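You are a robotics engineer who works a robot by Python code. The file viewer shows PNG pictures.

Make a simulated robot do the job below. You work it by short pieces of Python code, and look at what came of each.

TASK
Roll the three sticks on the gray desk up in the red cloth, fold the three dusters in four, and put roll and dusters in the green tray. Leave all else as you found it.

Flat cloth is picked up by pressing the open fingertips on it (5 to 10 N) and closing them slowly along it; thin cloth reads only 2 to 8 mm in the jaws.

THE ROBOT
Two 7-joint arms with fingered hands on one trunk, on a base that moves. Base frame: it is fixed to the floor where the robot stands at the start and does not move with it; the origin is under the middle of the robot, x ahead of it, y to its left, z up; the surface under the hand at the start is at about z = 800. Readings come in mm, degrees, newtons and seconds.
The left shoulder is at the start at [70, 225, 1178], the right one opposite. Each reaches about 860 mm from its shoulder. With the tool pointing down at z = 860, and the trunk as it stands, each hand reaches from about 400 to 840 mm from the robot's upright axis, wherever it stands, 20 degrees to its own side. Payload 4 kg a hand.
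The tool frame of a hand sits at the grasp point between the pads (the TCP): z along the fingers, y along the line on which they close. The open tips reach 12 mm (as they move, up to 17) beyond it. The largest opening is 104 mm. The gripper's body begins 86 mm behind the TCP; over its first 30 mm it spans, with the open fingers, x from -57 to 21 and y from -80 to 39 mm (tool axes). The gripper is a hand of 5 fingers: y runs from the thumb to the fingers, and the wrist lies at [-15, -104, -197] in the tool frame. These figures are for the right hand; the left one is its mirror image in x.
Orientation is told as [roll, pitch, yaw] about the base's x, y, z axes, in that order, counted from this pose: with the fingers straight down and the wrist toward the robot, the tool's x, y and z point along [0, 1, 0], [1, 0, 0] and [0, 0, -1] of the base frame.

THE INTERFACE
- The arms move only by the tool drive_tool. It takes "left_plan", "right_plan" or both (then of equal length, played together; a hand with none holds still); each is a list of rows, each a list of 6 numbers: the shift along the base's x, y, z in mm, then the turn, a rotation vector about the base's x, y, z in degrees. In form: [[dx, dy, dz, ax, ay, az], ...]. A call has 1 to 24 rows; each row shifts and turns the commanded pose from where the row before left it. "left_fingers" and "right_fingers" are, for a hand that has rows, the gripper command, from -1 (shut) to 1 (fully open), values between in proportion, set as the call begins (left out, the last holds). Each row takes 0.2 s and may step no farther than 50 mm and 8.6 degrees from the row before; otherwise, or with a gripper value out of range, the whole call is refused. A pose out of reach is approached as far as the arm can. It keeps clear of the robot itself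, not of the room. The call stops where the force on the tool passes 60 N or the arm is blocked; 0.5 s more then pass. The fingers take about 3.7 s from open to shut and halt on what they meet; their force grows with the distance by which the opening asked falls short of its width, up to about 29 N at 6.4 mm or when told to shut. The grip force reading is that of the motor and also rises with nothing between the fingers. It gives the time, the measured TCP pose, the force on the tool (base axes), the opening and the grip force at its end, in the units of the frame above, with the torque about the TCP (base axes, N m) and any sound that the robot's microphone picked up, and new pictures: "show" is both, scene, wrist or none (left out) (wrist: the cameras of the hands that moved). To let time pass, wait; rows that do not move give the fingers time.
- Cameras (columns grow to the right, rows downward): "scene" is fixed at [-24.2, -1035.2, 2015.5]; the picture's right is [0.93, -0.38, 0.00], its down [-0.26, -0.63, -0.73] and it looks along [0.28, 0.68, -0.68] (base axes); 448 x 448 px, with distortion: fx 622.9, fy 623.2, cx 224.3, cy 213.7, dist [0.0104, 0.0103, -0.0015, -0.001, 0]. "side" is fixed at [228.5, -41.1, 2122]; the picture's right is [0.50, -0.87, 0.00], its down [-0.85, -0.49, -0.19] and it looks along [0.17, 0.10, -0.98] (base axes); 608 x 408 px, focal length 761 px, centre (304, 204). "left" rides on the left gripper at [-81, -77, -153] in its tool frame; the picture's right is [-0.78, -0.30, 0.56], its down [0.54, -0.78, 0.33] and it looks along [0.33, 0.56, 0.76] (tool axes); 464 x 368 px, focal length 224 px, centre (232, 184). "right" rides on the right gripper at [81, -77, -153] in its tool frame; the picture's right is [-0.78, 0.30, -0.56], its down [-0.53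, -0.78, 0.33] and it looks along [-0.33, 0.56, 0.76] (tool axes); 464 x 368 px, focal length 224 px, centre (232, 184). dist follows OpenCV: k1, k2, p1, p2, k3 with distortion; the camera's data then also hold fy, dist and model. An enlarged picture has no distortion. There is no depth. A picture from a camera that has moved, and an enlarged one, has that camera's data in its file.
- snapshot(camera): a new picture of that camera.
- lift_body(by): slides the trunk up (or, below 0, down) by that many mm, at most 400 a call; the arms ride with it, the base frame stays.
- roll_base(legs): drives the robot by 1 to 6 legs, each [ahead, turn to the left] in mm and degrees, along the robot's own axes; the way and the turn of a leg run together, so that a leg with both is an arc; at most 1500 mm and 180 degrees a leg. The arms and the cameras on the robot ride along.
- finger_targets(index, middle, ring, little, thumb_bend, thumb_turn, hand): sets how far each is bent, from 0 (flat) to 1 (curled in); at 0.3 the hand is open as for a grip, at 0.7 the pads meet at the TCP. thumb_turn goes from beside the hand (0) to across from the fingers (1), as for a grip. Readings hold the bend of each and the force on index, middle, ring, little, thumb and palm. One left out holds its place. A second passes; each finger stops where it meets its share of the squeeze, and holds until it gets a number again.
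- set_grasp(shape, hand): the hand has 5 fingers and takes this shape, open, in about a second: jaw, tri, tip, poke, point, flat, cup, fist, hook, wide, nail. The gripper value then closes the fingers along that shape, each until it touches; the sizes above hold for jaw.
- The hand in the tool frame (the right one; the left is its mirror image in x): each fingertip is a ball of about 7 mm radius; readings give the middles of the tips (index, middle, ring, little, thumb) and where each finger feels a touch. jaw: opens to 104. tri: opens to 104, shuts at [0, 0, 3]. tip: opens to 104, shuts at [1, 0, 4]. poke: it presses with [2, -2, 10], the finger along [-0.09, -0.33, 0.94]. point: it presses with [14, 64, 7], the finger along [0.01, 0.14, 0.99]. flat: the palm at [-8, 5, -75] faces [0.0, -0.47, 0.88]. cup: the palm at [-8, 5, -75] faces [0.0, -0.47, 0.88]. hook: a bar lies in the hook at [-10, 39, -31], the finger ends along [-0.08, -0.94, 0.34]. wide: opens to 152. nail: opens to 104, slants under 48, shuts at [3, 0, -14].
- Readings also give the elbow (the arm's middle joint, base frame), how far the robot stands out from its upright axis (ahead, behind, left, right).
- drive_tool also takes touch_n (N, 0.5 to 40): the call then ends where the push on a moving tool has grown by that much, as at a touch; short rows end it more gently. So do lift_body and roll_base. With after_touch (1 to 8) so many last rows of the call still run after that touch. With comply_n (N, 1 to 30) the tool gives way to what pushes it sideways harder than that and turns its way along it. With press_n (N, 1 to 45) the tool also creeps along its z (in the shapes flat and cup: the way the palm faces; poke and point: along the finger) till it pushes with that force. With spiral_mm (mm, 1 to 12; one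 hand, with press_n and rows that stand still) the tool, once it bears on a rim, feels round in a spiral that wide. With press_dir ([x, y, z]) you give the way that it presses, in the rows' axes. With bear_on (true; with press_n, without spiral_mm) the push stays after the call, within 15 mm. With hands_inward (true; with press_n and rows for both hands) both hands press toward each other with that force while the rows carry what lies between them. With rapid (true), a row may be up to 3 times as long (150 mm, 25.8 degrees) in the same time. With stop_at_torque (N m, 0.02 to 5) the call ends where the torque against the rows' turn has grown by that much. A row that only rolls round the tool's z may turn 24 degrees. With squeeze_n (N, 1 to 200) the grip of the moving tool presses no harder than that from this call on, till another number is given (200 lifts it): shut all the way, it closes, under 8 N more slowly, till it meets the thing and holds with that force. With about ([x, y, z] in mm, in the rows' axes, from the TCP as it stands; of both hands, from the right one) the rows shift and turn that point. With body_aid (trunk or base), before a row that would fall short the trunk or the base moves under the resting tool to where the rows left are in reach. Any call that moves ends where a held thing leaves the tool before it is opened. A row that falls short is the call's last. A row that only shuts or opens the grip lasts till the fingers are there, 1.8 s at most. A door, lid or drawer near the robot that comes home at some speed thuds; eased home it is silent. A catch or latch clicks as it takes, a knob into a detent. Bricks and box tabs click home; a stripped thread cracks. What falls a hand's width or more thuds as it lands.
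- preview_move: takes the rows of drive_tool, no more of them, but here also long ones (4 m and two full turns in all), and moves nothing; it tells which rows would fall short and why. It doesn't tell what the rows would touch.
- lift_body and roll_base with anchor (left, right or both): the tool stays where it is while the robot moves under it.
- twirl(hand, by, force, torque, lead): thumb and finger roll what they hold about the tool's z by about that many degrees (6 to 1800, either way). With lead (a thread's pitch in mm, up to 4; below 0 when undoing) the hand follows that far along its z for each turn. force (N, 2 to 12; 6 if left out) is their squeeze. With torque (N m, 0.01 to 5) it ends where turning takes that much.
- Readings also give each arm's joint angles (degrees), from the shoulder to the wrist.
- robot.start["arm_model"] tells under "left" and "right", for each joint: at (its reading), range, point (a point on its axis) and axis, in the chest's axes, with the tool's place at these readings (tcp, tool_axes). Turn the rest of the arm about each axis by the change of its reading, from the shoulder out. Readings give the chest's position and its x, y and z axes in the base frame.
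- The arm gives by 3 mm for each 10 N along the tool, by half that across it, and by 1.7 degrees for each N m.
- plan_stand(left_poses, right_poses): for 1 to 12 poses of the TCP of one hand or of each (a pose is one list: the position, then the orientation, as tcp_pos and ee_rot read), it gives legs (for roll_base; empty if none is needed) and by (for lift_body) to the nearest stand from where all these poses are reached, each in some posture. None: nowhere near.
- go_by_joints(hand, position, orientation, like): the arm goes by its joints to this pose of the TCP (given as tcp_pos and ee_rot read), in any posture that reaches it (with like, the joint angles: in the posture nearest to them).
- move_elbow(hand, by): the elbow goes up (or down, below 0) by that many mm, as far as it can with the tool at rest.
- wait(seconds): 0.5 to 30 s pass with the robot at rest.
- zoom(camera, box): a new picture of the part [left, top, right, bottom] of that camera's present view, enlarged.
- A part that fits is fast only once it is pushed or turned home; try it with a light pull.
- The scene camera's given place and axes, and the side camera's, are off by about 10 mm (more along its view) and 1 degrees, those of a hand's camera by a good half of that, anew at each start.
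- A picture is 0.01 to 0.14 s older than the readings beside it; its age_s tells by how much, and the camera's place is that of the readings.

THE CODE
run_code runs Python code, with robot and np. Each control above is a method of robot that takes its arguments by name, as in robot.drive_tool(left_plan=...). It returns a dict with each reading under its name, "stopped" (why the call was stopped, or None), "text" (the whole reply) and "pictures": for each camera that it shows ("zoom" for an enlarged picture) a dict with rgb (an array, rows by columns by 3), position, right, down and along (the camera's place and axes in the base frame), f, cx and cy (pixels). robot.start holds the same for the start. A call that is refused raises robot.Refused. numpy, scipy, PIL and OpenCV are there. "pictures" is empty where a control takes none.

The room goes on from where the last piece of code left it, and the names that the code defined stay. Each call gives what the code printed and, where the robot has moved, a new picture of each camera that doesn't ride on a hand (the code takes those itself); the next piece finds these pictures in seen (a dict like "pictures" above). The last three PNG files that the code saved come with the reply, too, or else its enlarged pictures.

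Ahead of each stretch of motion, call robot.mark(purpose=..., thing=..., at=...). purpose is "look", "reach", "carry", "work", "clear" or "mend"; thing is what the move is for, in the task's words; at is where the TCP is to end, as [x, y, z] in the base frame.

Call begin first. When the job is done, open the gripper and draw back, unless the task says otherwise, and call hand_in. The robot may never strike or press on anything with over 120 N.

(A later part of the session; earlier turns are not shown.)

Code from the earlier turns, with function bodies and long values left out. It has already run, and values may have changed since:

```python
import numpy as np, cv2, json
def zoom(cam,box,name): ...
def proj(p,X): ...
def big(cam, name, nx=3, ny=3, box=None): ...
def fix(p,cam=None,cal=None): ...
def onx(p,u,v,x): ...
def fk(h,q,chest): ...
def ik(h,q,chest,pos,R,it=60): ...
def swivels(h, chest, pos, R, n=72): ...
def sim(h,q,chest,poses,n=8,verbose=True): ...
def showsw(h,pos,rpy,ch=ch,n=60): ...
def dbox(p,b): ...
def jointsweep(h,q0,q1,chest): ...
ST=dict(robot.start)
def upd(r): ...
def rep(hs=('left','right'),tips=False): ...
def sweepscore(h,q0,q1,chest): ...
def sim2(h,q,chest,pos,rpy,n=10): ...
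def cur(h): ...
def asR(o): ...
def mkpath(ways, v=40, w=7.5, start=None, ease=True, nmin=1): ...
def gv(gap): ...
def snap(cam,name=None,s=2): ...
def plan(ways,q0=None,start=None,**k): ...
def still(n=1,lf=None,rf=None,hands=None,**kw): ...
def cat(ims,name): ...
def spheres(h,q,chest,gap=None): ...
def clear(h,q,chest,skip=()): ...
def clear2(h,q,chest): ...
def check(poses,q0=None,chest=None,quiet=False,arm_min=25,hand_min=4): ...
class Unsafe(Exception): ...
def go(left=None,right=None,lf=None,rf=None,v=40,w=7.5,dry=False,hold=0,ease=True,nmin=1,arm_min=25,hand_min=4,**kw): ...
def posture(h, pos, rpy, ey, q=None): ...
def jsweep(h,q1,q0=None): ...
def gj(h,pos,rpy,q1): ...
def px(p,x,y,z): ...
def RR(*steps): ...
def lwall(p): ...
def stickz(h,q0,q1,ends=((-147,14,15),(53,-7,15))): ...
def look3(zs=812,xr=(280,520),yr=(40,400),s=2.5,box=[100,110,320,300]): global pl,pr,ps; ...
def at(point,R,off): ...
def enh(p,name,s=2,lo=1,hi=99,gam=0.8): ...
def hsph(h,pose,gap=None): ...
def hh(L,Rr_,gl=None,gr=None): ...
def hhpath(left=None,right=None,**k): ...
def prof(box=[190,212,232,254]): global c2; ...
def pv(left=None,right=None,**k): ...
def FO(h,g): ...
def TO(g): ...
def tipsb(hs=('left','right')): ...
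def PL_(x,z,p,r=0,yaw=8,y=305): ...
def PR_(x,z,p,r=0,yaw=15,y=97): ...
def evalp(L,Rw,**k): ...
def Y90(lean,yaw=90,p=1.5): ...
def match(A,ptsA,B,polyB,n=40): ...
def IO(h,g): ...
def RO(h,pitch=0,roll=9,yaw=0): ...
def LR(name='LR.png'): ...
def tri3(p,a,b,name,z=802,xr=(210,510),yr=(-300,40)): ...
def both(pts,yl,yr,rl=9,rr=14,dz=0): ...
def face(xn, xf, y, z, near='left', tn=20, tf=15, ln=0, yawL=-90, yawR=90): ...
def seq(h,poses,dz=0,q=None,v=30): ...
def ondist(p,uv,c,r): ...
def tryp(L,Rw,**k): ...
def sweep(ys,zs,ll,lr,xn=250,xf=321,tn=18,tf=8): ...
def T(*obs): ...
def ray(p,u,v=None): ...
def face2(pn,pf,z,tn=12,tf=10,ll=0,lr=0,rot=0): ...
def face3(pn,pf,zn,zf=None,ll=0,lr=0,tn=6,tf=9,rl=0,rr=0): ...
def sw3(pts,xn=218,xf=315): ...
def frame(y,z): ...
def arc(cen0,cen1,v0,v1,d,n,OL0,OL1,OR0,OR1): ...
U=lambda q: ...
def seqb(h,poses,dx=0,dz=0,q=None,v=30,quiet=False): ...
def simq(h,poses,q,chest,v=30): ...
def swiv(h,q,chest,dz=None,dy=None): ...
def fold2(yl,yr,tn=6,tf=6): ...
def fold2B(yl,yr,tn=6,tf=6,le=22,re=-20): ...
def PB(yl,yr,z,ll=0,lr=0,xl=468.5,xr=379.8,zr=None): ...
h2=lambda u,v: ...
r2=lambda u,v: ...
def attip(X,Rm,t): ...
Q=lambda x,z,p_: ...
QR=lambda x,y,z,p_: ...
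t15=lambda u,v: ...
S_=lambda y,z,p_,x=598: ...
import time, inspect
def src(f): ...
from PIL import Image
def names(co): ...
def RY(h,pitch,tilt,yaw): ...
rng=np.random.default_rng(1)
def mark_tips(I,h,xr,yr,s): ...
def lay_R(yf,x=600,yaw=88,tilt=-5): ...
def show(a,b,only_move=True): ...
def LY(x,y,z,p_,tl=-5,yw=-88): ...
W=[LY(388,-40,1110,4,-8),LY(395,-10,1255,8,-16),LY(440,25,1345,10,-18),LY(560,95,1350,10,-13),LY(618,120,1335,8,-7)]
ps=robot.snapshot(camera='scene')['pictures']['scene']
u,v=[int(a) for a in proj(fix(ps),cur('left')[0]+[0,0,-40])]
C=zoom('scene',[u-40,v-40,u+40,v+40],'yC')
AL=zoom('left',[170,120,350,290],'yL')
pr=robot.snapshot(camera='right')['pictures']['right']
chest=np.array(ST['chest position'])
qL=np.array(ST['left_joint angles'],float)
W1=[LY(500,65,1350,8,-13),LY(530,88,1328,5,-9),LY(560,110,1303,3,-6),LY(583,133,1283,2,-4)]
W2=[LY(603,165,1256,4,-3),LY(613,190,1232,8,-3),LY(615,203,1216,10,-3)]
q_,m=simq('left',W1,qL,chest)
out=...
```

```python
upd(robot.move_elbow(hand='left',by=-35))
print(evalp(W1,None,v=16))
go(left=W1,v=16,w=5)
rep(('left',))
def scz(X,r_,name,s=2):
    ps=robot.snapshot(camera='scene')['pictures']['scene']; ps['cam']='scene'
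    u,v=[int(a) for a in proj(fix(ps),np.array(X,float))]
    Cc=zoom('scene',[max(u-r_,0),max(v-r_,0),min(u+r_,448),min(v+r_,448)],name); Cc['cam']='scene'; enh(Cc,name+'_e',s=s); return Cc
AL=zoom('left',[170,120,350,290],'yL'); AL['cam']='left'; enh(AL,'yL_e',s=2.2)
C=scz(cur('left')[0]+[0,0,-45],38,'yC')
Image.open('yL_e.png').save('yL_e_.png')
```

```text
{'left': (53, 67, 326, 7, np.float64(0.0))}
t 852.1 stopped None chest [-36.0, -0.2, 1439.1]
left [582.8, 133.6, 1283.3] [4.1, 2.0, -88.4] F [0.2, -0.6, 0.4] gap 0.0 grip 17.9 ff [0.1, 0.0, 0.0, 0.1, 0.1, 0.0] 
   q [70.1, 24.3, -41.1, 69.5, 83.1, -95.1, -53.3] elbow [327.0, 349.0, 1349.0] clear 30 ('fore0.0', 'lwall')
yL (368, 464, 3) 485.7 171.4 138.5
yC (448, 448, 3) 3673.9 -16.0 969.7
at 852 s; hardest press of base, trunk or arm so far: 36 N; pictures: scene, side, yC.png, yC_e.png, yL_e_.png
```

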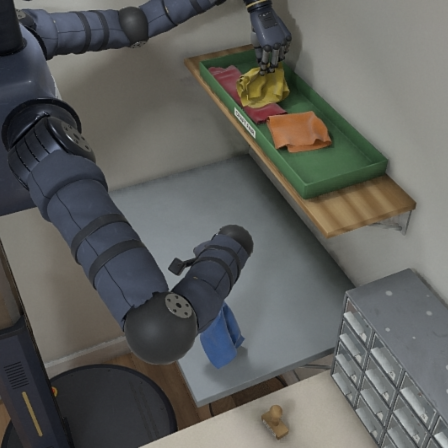

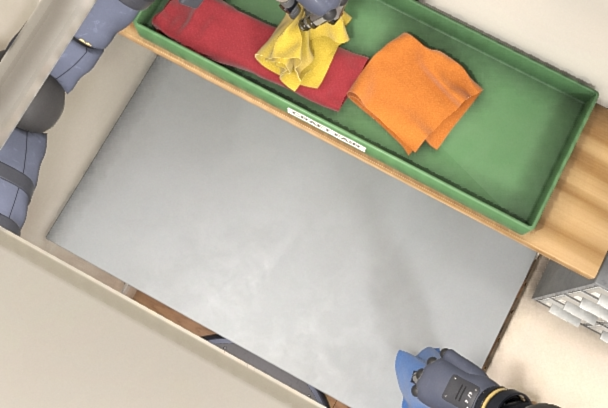

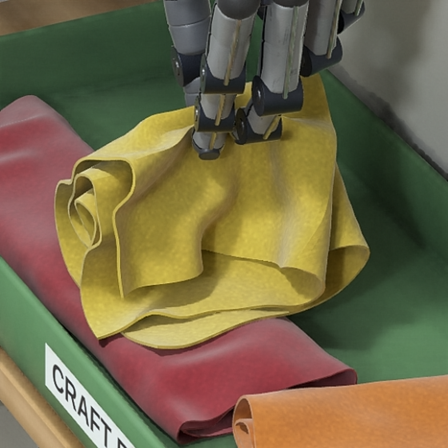

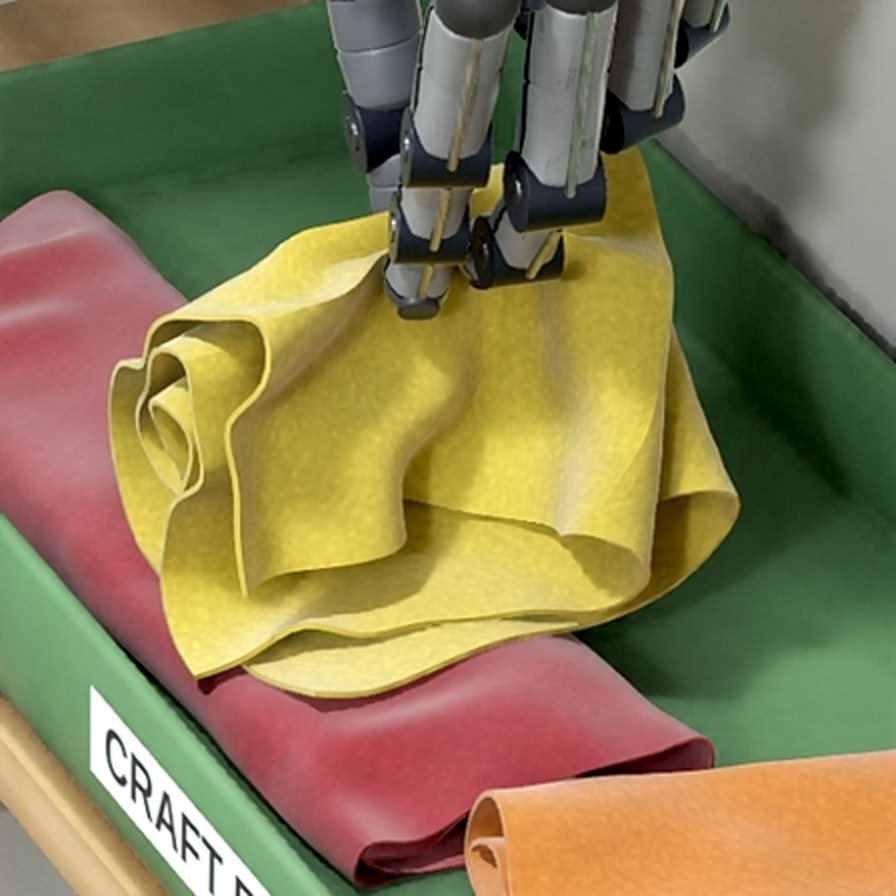

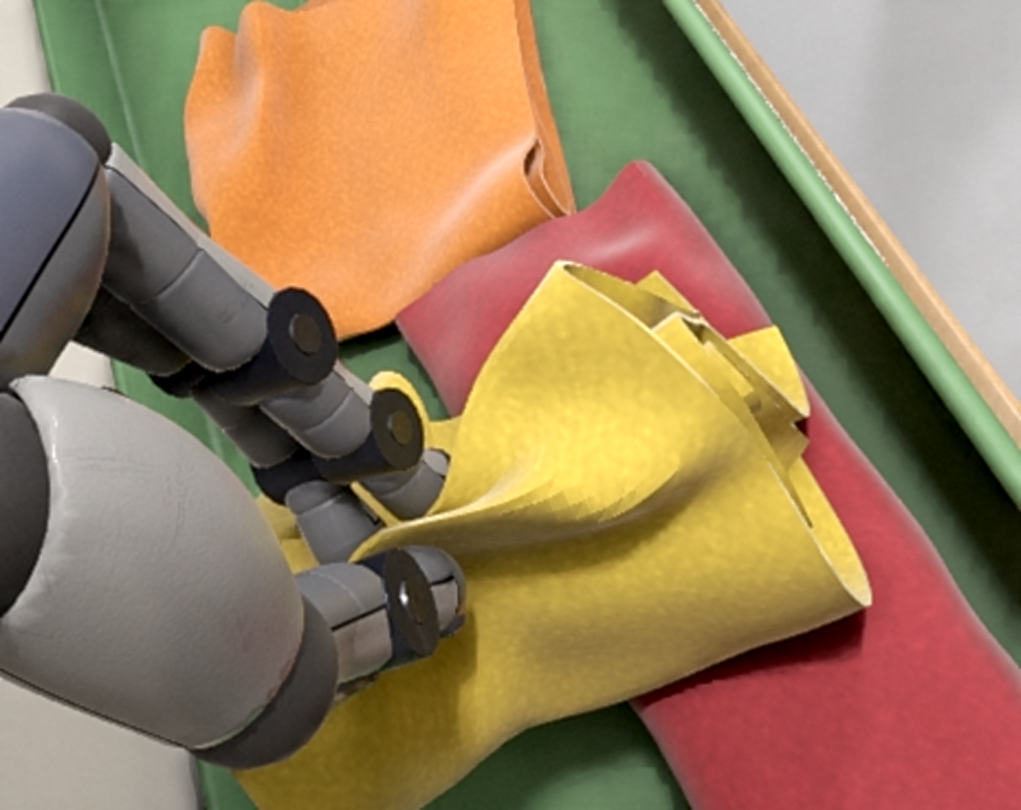

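```python
upd(robot.move_elbow(hand='left',by=-28)); rep(('left',))
W2=[LY(603,166,1258,4,-3),LY(614,195,1238,7,-3),LY(618,212,1222,9,-3)]
print(evalp(W2,None,v=12))
go(left=W2,v=12,w=5)
rep(('left',),tips=True)
AL=zoom('left',[160,110,370,300],'yL'); AL['cam']='left'; enh(AL,'yL_e',s=2.2)
C=scz(cur('left')[0]+[0,-30,-5],38,'yC')
Image.open('yL_e.png').save('yL_e_.png')
```

```text
t 853.2 stopped None chest [-36.1, -0.6, 1440.3]
left [582.9, 133.4, 1283.5] [4.1, 2.0, -88.4] F [0.5, -0.6, 0.8] gap 0.0 grip 18.4 ff [0.0, 0.0, 0.0, 0.0, 0.0, 0.1] 
   q [65.6, 18.5, -28.7, 69.6, 72.4, -102.3, -55.0] elbow [329.0, 321.0, 1326.0] clear 59 ('fore0.0', 'lwall')
{'left': (47, 18, 332, 13, np.float64(0.0))}
t 856.0 stopped None chest [-36.3, -0.2, 1440.2]
left [618.4, 212.8, 1222.0] [3.2, 9.0, -87.9] F [0.2, 0.1, 0.7] gap 0.0 grip 18.1 ff [0.0, 0.0, 0.0, 0.0, 0.0, 0.0] 
   q [67.5, 21.1, -32.5, 53.8, 67.9, -99.7, -70.0] elbow [328.0, 333.0, 1337.0] clear 18 ('hand1', 'floor')
   tips [[-8.1, -2.5, 2.5], [8.8, -3.9, 2.2], [25.5, -4.7, -64.7], [37.0, -5.8, -70.1], [-1.0, -19.2, 2.4]] bend [0.72, 0.73, 1.0, 1.0, 0.61, 1.0]
yL (368, 464, 3) 434.6 168.1 143.3
yC (448, 448, 3) 3673.9 -33.9 998.9
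at 856 s; hardest press of base, trunk or arm so far: 36 N; pictures: scene, side, yC.png, yC_e.png, yL_e_.png
```

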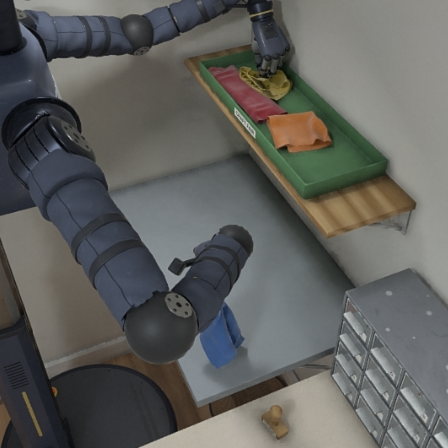

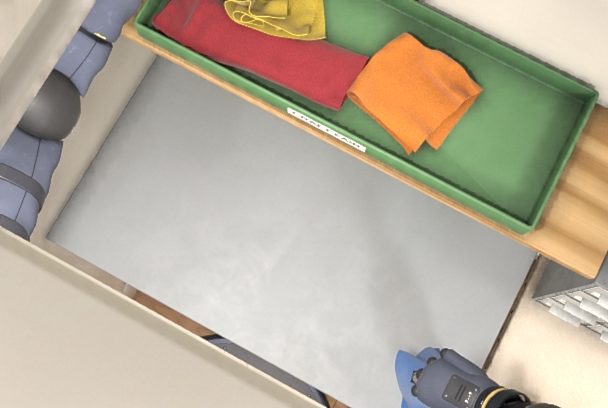

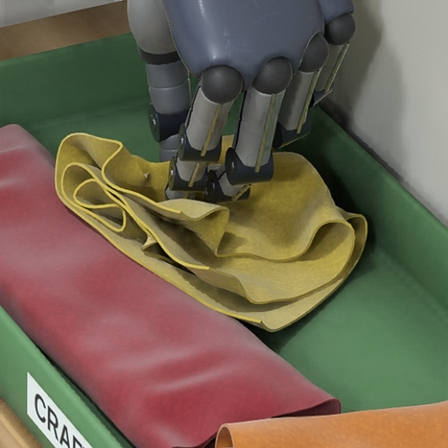

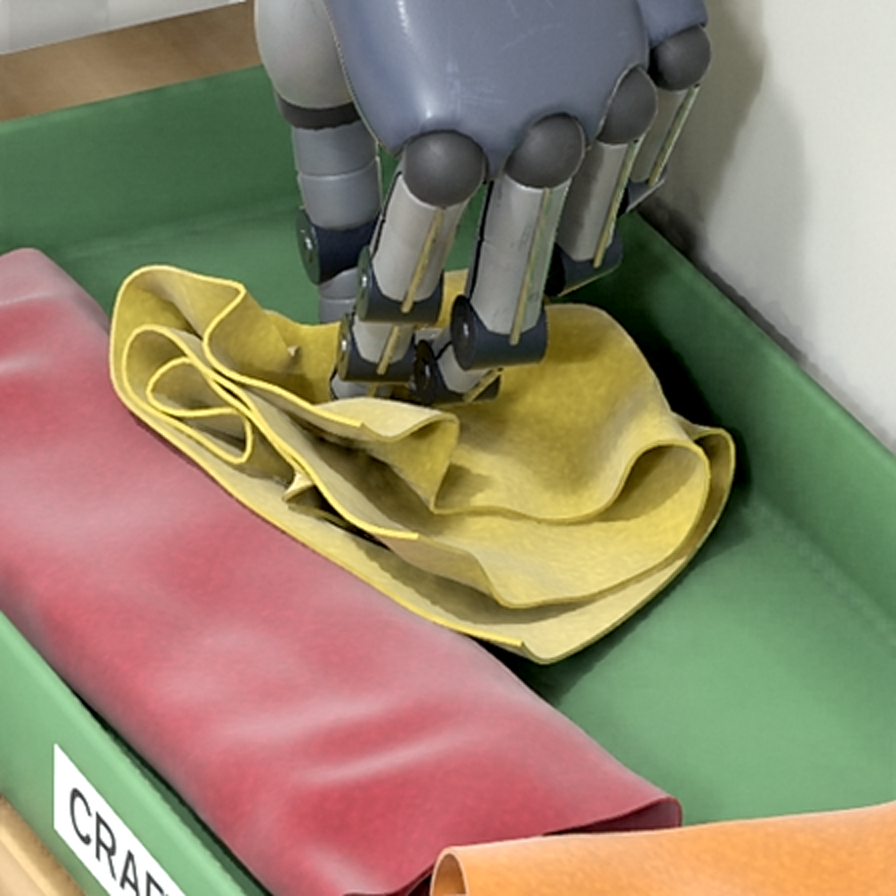

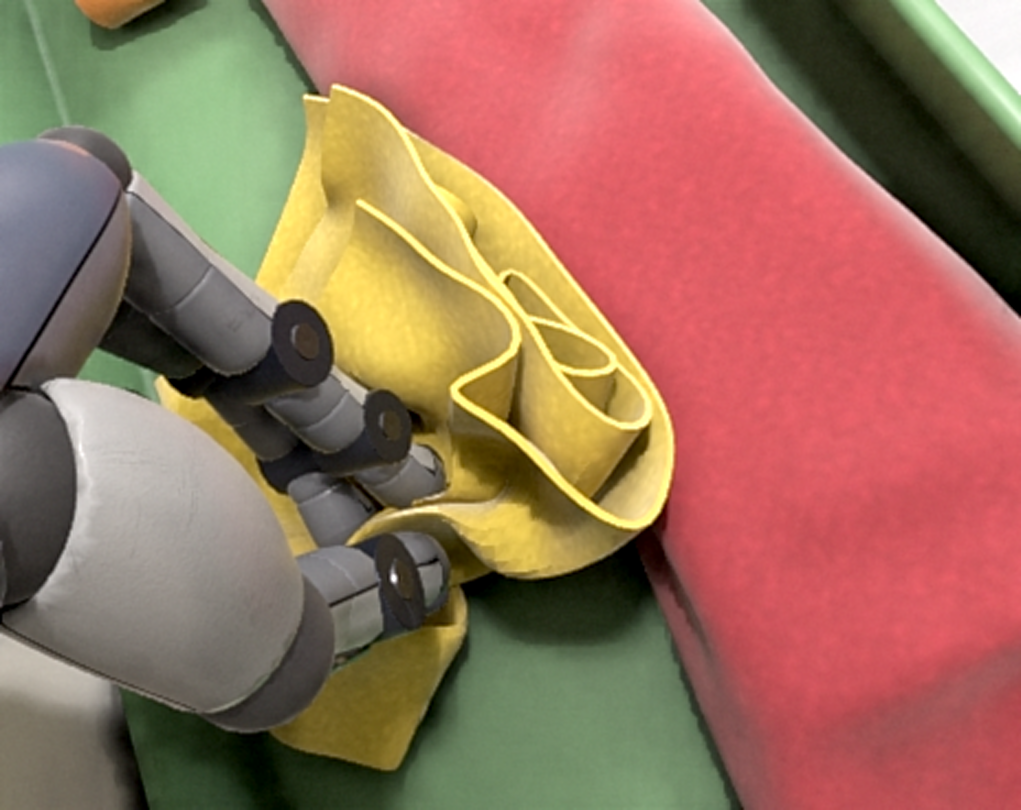

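```python
robot.mark(purpose='work',thing='yellow duster (spread the pleat)',at=[620,212,1210])
go(left=[LY(620,212,1212,0,-1)],v=5,w=3,hand_min=-10)
r=upd(robot.drive_tool(left_plan=[[0,0,-1.5,0,0,0]]*2+[[0]*6]*2,press_n=4,press_dir=[0,0,-1]))
rep(('left',),tips=True); tipsb(('left',))
C=scz(cur('left')[0]+[0,-30,-5],38,'yC')
```

```text
t 858.5 stopped None chest [-36.9, -0.4, 1440.2]
left [618.5, 211.3, 1211.9] [0.7, 0.0, -88.0] F [-0.7, -0.7, 5.1] gap 0.0 grip 17.7 ff [0.0, 0.0, 0.0, 0.0, 0.1, 0.0] 
   q [66.6, 20.7, -28.2, 47.5, 72.9, -98.9, -74.3] elbow [327.0, 333.0, 1333.0] clear 8 ('hand1', 'floor')
   tips [[-8.1, -2.5, 2.5], [8.8, -3.9, 2.2], [25.5, -4.7, -64.7], [37.0, -5.8, -70.1], [-1.0, -19.2, 2.4]] bend [0.72, 0.73, 1.0, 1.0, 0.61, 1.0]
left [[610.3, 213.5, 1209.3], [627.2, 215.5, 1209.8], [643.0, 216.9, 1276.9], [654.4, 218.4, 1282.4], [616.9, 230.5, 1209.5]]
yC (448, 448, 3) 3673.9 -39.9 975.6
at 859 s; hardest press of base, trunk or arm so far: 36 N; pictures: scene, side, yC.png, yC_e.png
```

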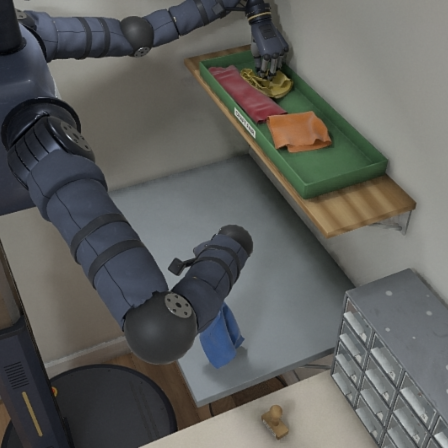

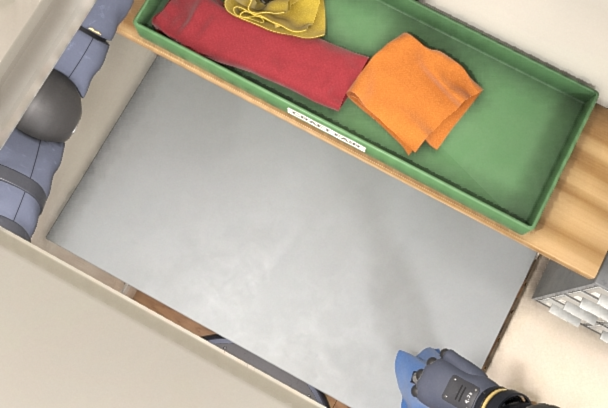

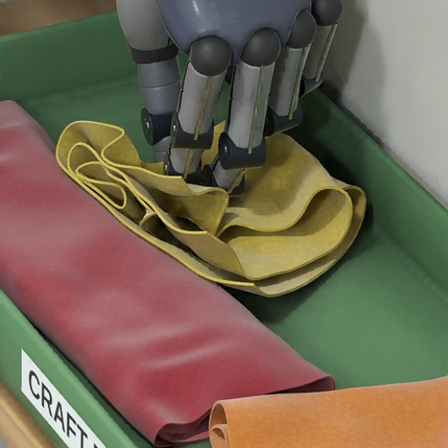

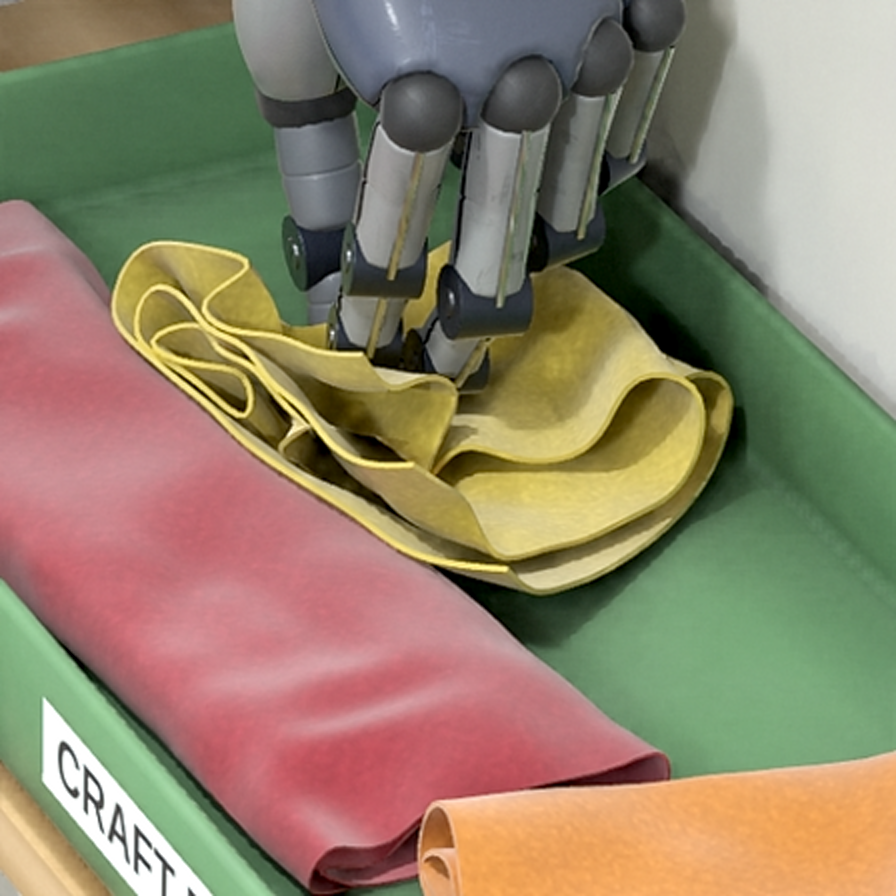

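```python
r=upd(robot.drive_tool(left_plan=[[0,0,0.6,0,0,0]]+[[0]*6]*10,left_fingers=gv(58)))
rep(('left',),tips=True); tipsb(('left',))
AL=zoom('left',[160,100,370,300],'yL'); AL['cam']='left'; enh(AL,'yL_e',s=2.2)
C=scz(cur('left')[0]+[0,-30,-5],38,'yC')
Image.open('yL_e.png').save('yL_e_.png')
```

```text
t 861.8 stopped None chest [-36.3, -0.2, 1440.2]
left [619.2, 211.7, 1211.0] [0.7, -0.1, -88.0] F [0.0, -0.7, 1.0] gap 58.9 grip 0.0 ff [0.0, 0.0, 0.1, 0.0, 0.0, 0.0] 
   q [66.6, 20.7, -28.2, 47.3, 72.9, -98.9, -74.4] elbow [327.0, 332.0, 1333.0] clear 7 ('hand1', 'floor')
   tips [[-8.6, 36.6, 3.4], [9.2, 36.0, 3.8], [24.8, -6.8, -55.6], [35.9, -7.9, -62.1], [-0.3, -36.6, 3.4]] bend [0.47, 0.48, 0.95, 0.96, 0.47, 1.0]
left [[611.9, 174.8, 1207.6], [629.7, 176.0, 1207.4], [643.1, 219.4, 1266.9], [654.0, 220.9, 1273.5], [617.7, 248.3, 1207.5]]
yL (368, 464, 3) 412.9 171.3 154.6
yC (448, 448, 3) 3673.9 -39.9 975.6
at 862 s; hardest press of base, trunk or arm so far: 36 N; pictures: scene, side, yC.png, yC_e.png, yL_e_.png
```

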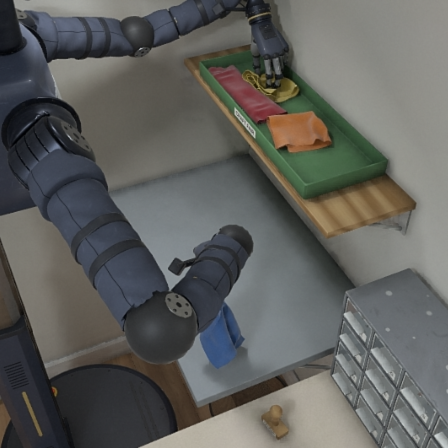

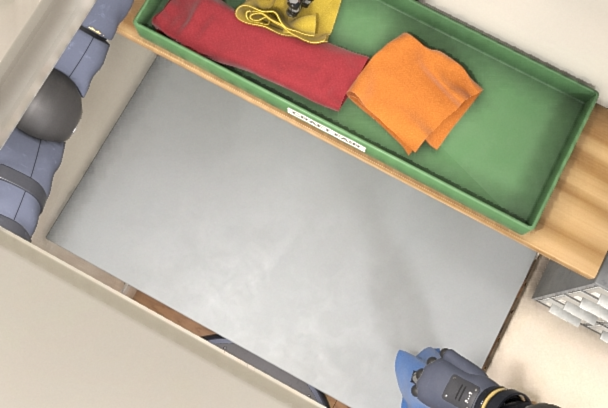

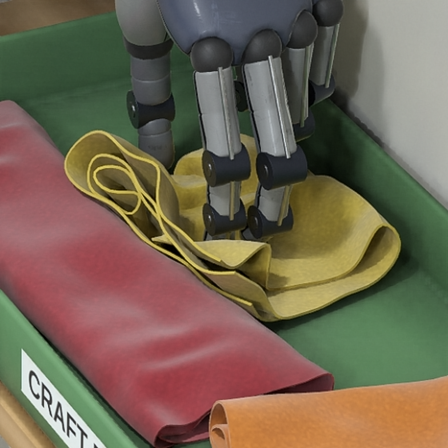

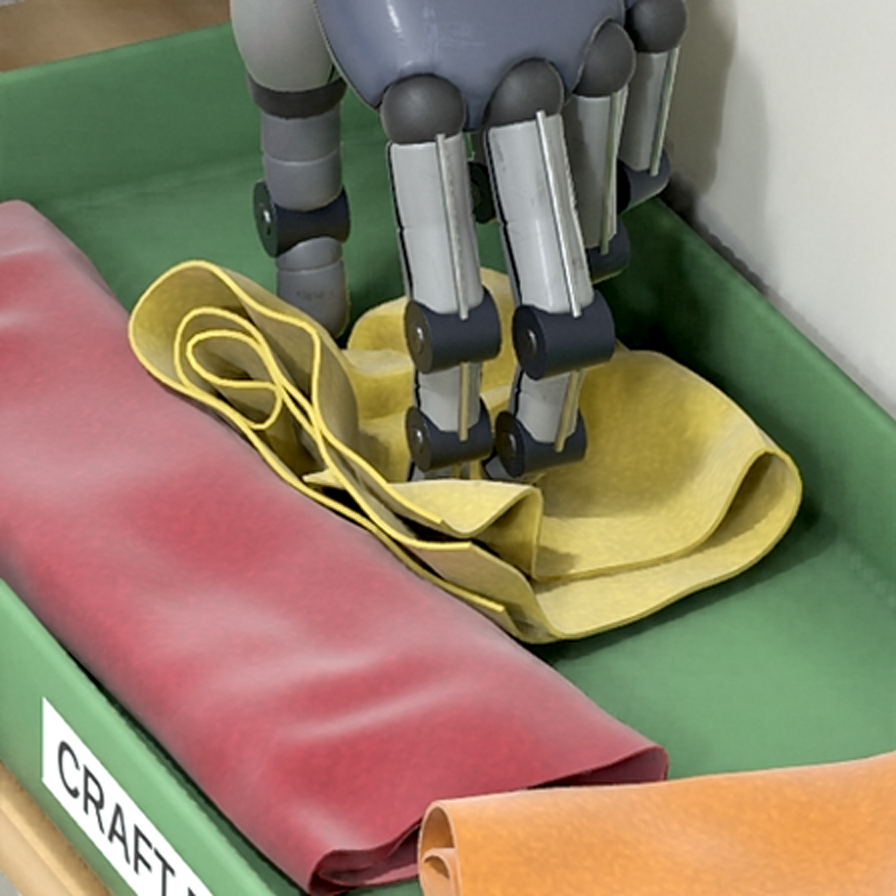

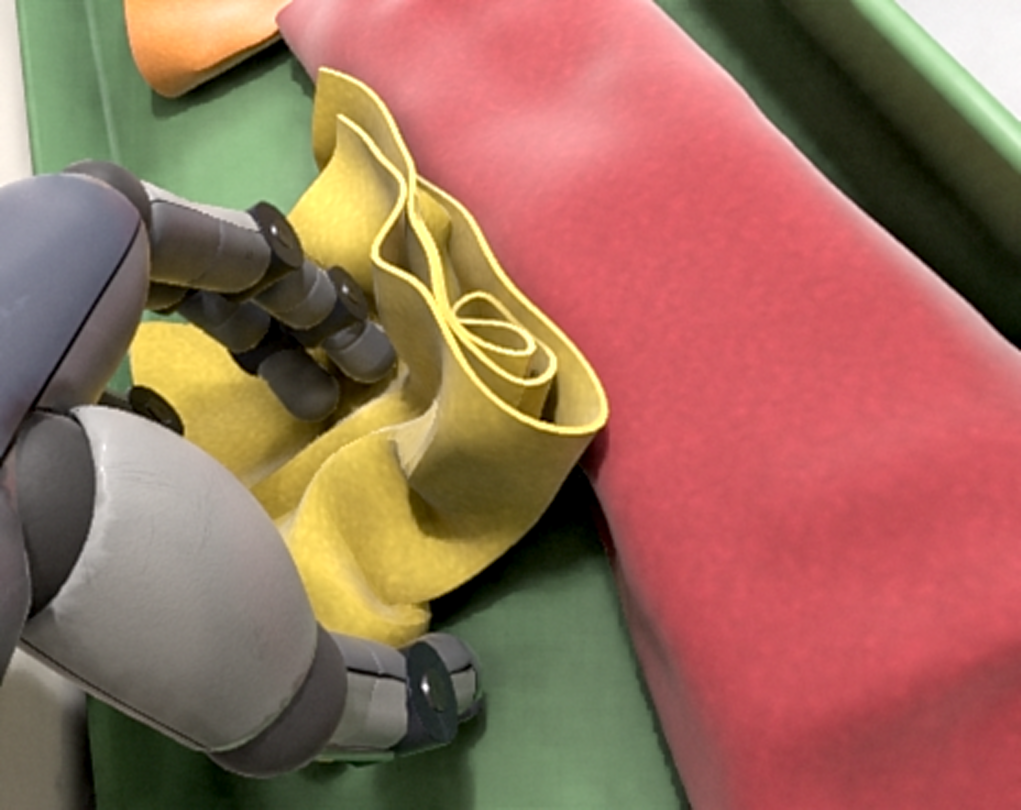

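```python
robot.mark(purpose='clear',thing='yellow duster',at=[605,200,1285])
W=[LY(622,212,1245,2,-1),LY(612,200,1288,6,-5)]
print(evalp(W,None,v=14))
go(left=W,v=14,hand_min=-10)
rep(('left',))
AL=zoom('left',[140,90,350,280],'yL'); AL['cam']='left'; enh(AL,'yL_e',s=2.2)
C=scz([620,170,1215],38,'yC')
SS=big('side','yS',2,1,box=[210,0,370,70])
for n_ in ('yL_e','yC_e'): Image.open(n_+'.png').save(n_+'_.png')
```

```text
{'left': (44, 14, 335, 11, np.float64(0.0))}
t 863.7 stopped None chest [-36.3, 0.0, 1440.2]
left [612.4, 200.1, 1287.3] [5.3, 6.1, -87.7] F [0.8, 0.2, -1.5] gap 58.6 grip 0.1 ff [0.1, 0.0, 0.1, 0.0, 0.1, 0.0] 
   q [70.9, 21.3, -29.5, 58.7, 70.1, -103.8, -65.0] elbow [333.0, 335.0, 1355.0] clear 38 ('hand3', 'bwall')
yL (368, 464, 3) 434.6 206.8 182.1
yC (448, 448, 3) 3669.8 -51.2 980.5
at 864 s; hardest press of base, trunk or arm so far: 36 N; pictures: scene, side, yS.png, yL_e_.png, yC_e_.png
```

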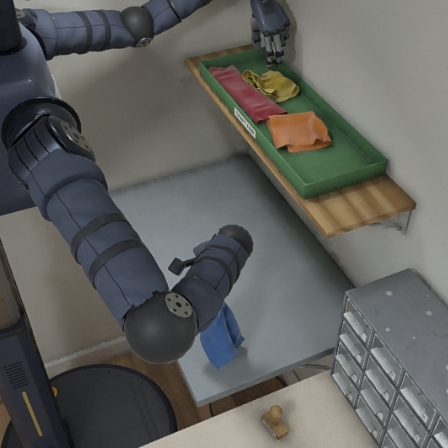

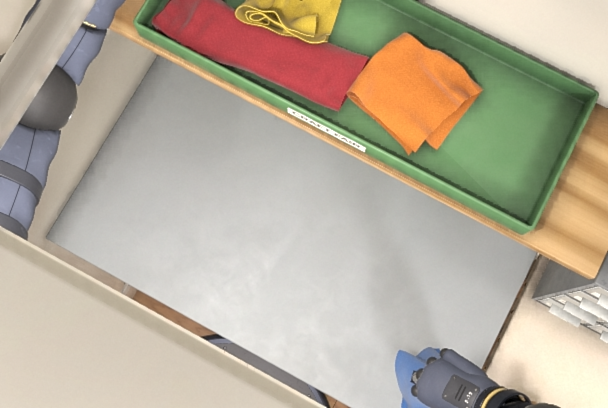

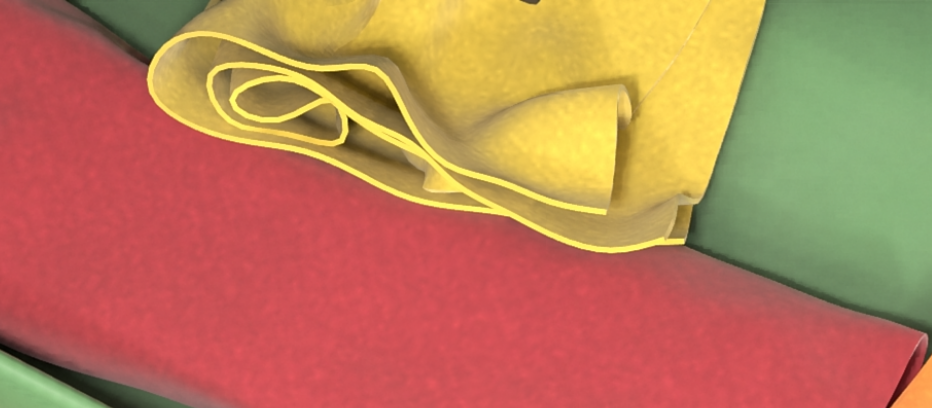

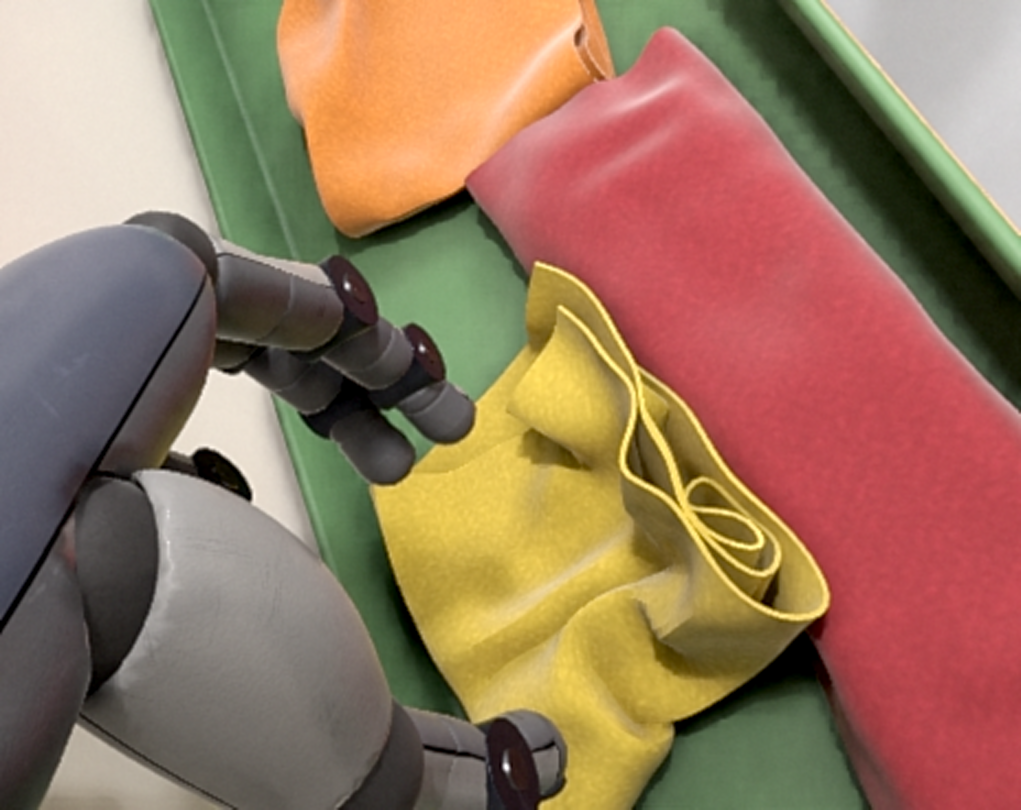

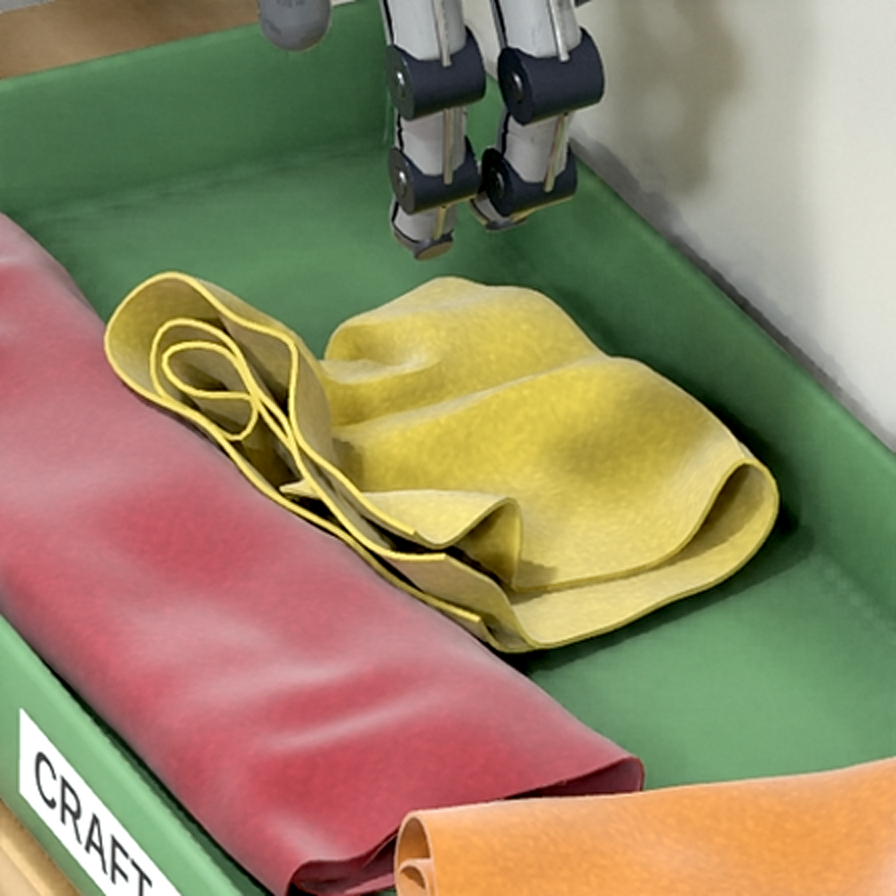

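```python
print(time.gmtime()[3:6])
C=scz(cur('right')[0]+[30,-20,-170],40,'bC')
AR=zoom('right',[115,165,285,300],'bR'); AR['cam']='right'; enh(AR,'bR_e',s=2)
Image.open('bC_e.png').save('bC_e_.png')
chest=np.array(ST['chest position']); qL=np.array(ST['left_joint angles'],float)
best=[]; t0=time.time()
while time.time()-t0<50:
    w1=([rng.uniform(500,560),rng.uniform(60,130),rng.uniform(1290,1320)],(rng.uniform(-10,10),rng.uniform(-15,5),rng.uniform(-75,-45)))
    w2=([rng.uniform(390,420),rng.uniform(-10,50),rng.uniform(1250,1295)],(rng.uniform(-20,10),rng.uniform(-10,25),rng.uniform(-50,-10)))
    w3=([rng.uniform(370,400),rng.uniform(-10,30),rng.uniform(1080,1150)],(rng.uniform(-10,10),rng.uniform(20,55),rng.uniform(-25,10)))
    W=[(w[0],RO('left',*w[1])) for w in (w1,w2,w3)]+[([380,-20,990],RO('left',5,72,10))]
    q_,m=simq('left',W,qL,chest,v=45)
    best.append((m['ey']+3*max(0,28-m['hand'][0])+3*max(0,10-m['mg'][0])+10*m['er'],m,[(np.round(w[0]).tolist(),np.round(w[1]).tolist()) for w in (w1,w2,w3)],q_.round(),fk('left',q_,chest)[2][3].round()))
best.sort(key=lambda b:b[0]); print(len(best))
for b in best[:5]: print(b)
```

```text
(21, 1, 15)
bC (448, 448, 3) 3484.6 208.6 -465.8
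bR (368, 464, 3) 611.6 319.2 51.8
694
(329.0, {'arm': (50, 'lwall'), 'hand': (36, 'hand6', 'tray_f'), 'mg': (11, 6), 'er': 0.0, 'ey': 329}, [([536.0, 64.0, 1293.0], [1.0, 3.0, -69.0]), ([401.0, 8.0, 1270.0], [1.0, 17.0, -49.0]), ([373.0, 14.0, 1087.0], [3.0, 52.0, -4.0])], array([-16.,   5., -17.,  97.,  69., -25.,   7.]), array([ -39.,  246., 1118.]))
(330.0, {'arm': (49, 'lwall'), 'hand': (34, 'hand8', 'shelf'), 'mg': (12, 6), 'er': 0.0, 'ey': 330}, [([556.0, 69.0, 1311.0], [-6.0, -4.0, -69.0]), ([402.0, 3.0, 1254.0], [-9.0, 8.0, -42.0]), ([379.0, -7.0, 1112.0], [8.0, 24.0, -14.0])], array([-10.,  18., -33.,  97.,  62., -10.,  28.]), array([  -3.,  317., 1125.]))
(330.0, {'arm': (49, 'lwall'), 'hand': (31, 'hand5', 'shelf'), 'mg': (10, 4), 'er': 0.0, 'ey': 330}, [([557.0, 85.0, 1307.0], [-6.0, 1.0, -73.0]), ([397.0, 1.0, 1278.0], [-10.0, 20.0, -32.0]), ([391.0, 29.0, 1142.0], [-3.0, 44.0, -2.0])], array([-12.,  14., -27.,  97.,  68., -15.,  18.]), array([ -17.,  294., 1121.]))
(330.0, {'arm': (49, 'lwall'), 'hand': (30, 'hand8', 'shelf'), 'mg': (12, 6), 'er': 0.0, 'ey': 330}, [([549.0, 65.0, 1312.0], [6.0, -9.0, -67.0]), ([400.0, 16.0, 1287.0], [-10.0, 6.0, -41.0]), ([372.0, -1.0, 1101.0], [9.0, 53.0, -22.0])], array([-18.,  -2., -11.,  97.,  68., -32.,   2.]), array([ -48.,  209., 1120.]))
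(330.0, {'arm': (49, 'lwall'), 'hand': (32, 'hand5', 'shelf'), 'mg': (10, 4), 'er': 0.0, 'ey': 330}, [([551.0, 68.0, 1301.0], [0.0, 0.0, -52.0]), ([399.0, 23.0, 1267.0], [-20.0, 8.0, -45.0]), ([384.0, 18.0, 1144.0], [6.0, 45.0, -4.0])], array([-15.,   8., -21.,  97.,  70., -21.,  11.]), array([ -31.,  266., 1119.]))
at 864 s; hardest press of base, trunk or arm so far: 36 N; pictures: bR.png, bR_e.png, bC_e_.png
```

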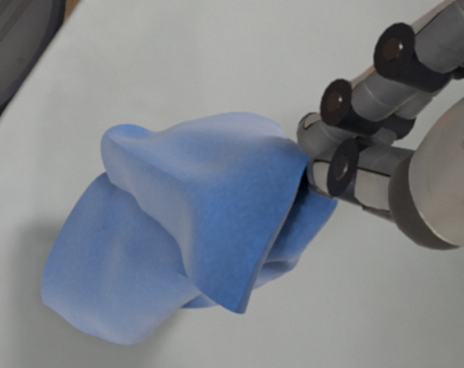

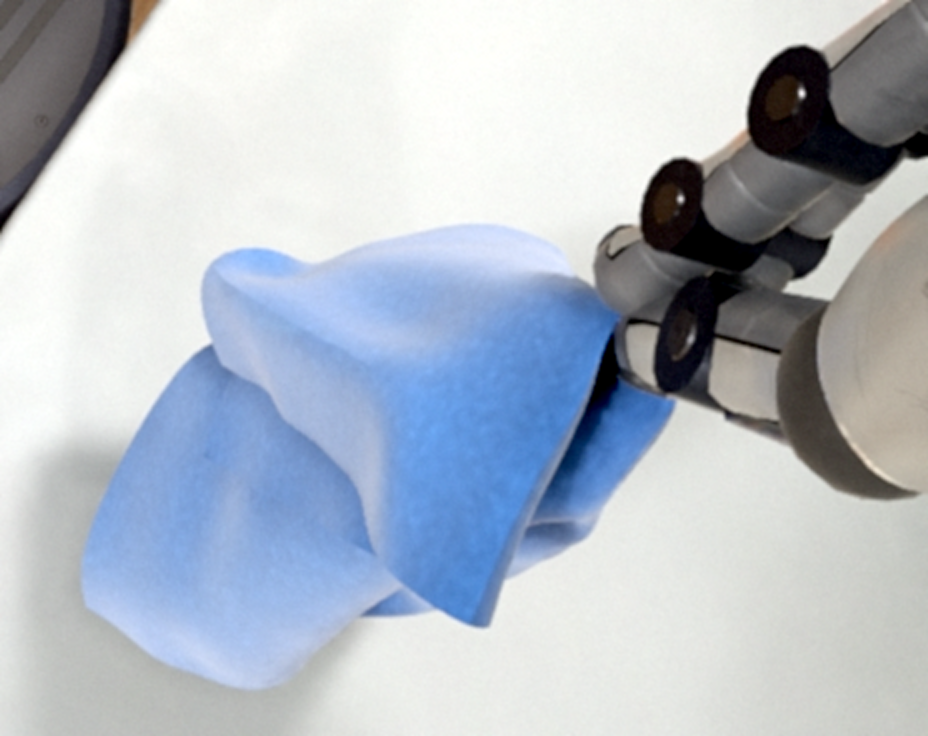

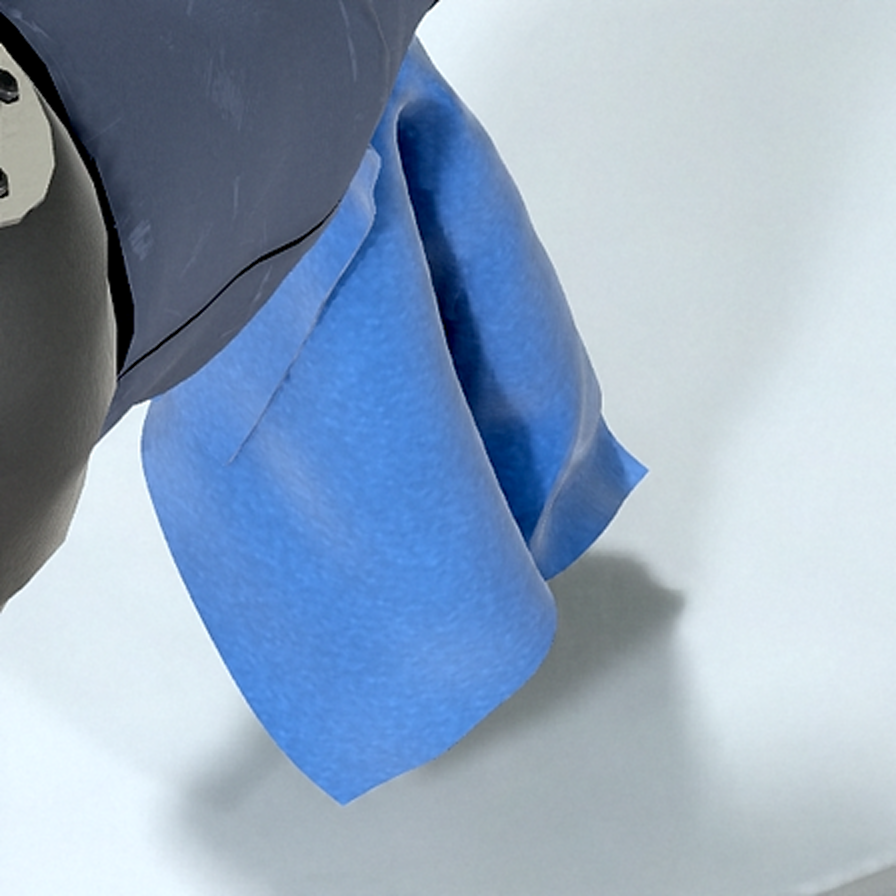

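```python
WL=[([540,66,1298],RO('left',0,2,-68)),([400,12,1270],RO('left',0,17,-47)),([375,14,1100],RO('left',3,50,-6)),([380,-25,1000],RO('left',5,72,8))]
WR=[([284,-228,1060],RO('right',2,-2,90)),([288,-205,1100],RO('right',2,-2,90)),([298,-155,1165],RO('right',2,-3,90)),([303,-125,1195],RO('right',2,-3,90))]
print(evalp(WL,WR,v=36)); print(tryp(WL,WR,v=36))
robot.mark(purpose='mend',thing='blue duster (take a corner to refold it)',at=[380,-120,995])
go(WL[:2],WR[:2],lf=gv(40),v=36)
rep()
print(evalp(WL[2:],WR[2:],v=30))
```

```text
{'left': (50, 37, 329, 11, np.float64(0.0)), 'right': (216, 134, -504, 8, np.float64(0.0)), 'hh': (138, 0, 8)}
every row is in reach
t 866.2 stopped None chest [-36.2, 0.0, 1440.4]
left [400.2, 12.4, 1270.2] [-17.0, 0.0, -47.1] F [1.5, -0.1, 0.3] gap 39.0 grip 0.2 ff [0.1, 0.0, 0.1, 0.1, 0.0, 0.0] 
   q [44.2, 17.1, -30.3, 119.1, 60.7, -100.0, 22.5] elbow [268.0, 312.0, 1224.0] clear 55 ('hand3', 'tray_f')
right [288.6, -205.4, 1100.4] [-2.2, 1.8, 89.8] F [0.7, -1.5, 1.0] gap 0.0 grip 16.2 ff [0.0, 0.0, 0.0, 0.0, 0.1, 0.0] 
   q [41.5, 75.4, -67.3, 130.1, 88.7, -50.2, -46.4] elbow [106.0, -540.0, 1370.0] clear 142 ('hand8', 'shelf')
{'left': (46, 35, 331, 17, np.float64(0.0)), 'right': (224, 134, -504, 8, np.float64(0.0)), 'hh': (140, 0, 8)}
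at 867 s; hardest press of base, trunk or arm so far: 36 N; pictures: scene, side
```

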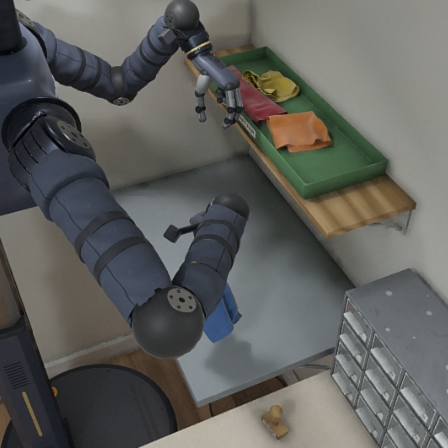

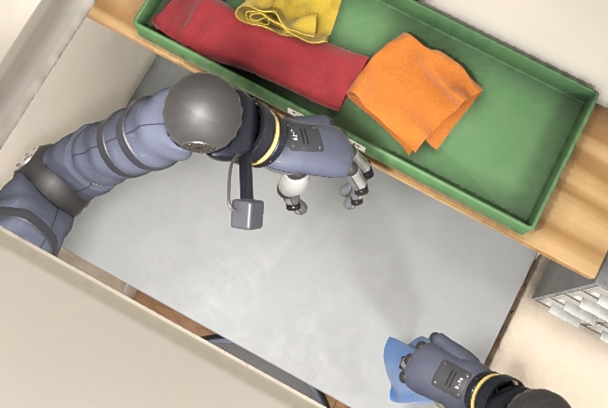

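```python
go(WL[2:],WR[2:],v=30)
rep()
time.sleep(1)
pl=robot.snapshot(camera='left')['pictures']['left']; pl['cam']='left'; Image.fromarray(pl['rgb']).resize((928,736),Image.BICUBIC).save('left.png')
AL=zoom('left',[150,60,350,260],'bL'); AL['cam']='left'; enh(AL,'bL_e',s=2.2)
C=scz([350,-130,1040],42,'bC')
for n_ in ('left','bL_e','bC_e'): Image.open(n_+'.png').save(n_+'_.png')
```

```text
t 871.4 stopped None chest [-36.1, -0.0, 1439.9]
left [380.2, -25.5, 1000.4] [-72.1, 4.7, 8.1] F [0.7, 1.8, 0.9] gap 39.0 grip 0.0 ff [0.0, 0.0, 0.1, 0.0, 0.0, 0.0] 
   q [-11.6, 13.8, -27.3, 98.3, 65.7, -17.7, 20.3] elbow [-14.0, 295.0, 1120.0] clear 80 ('fore0.0', 'lwall')
right [303.3, -124.5, 1194.6] [-3.1, 2.2, 89.8] F [0.8, -0.2, 0.0] gap 0.0 grip 16.4 ff [0.1, 0.0, 0.1, 0.0, 0.0, 0.0] 
   q [55.5, 60.3, -61.6, 136.1, 86.3, -66.3, -21.7] elbow [186.0, -503.0, 1347.0] clear 134 ('hand3', 'shelf')
bL (368, 464, 3) 412.9 198.9 228.2
bC (448, 448, 3) 3320.6 252.2 62.3
at 873 s; hardest press of base, trunk or arm so far: 36 N; pictures: scene, side, left_.png, bL_e_.png, bC_e_.png
```

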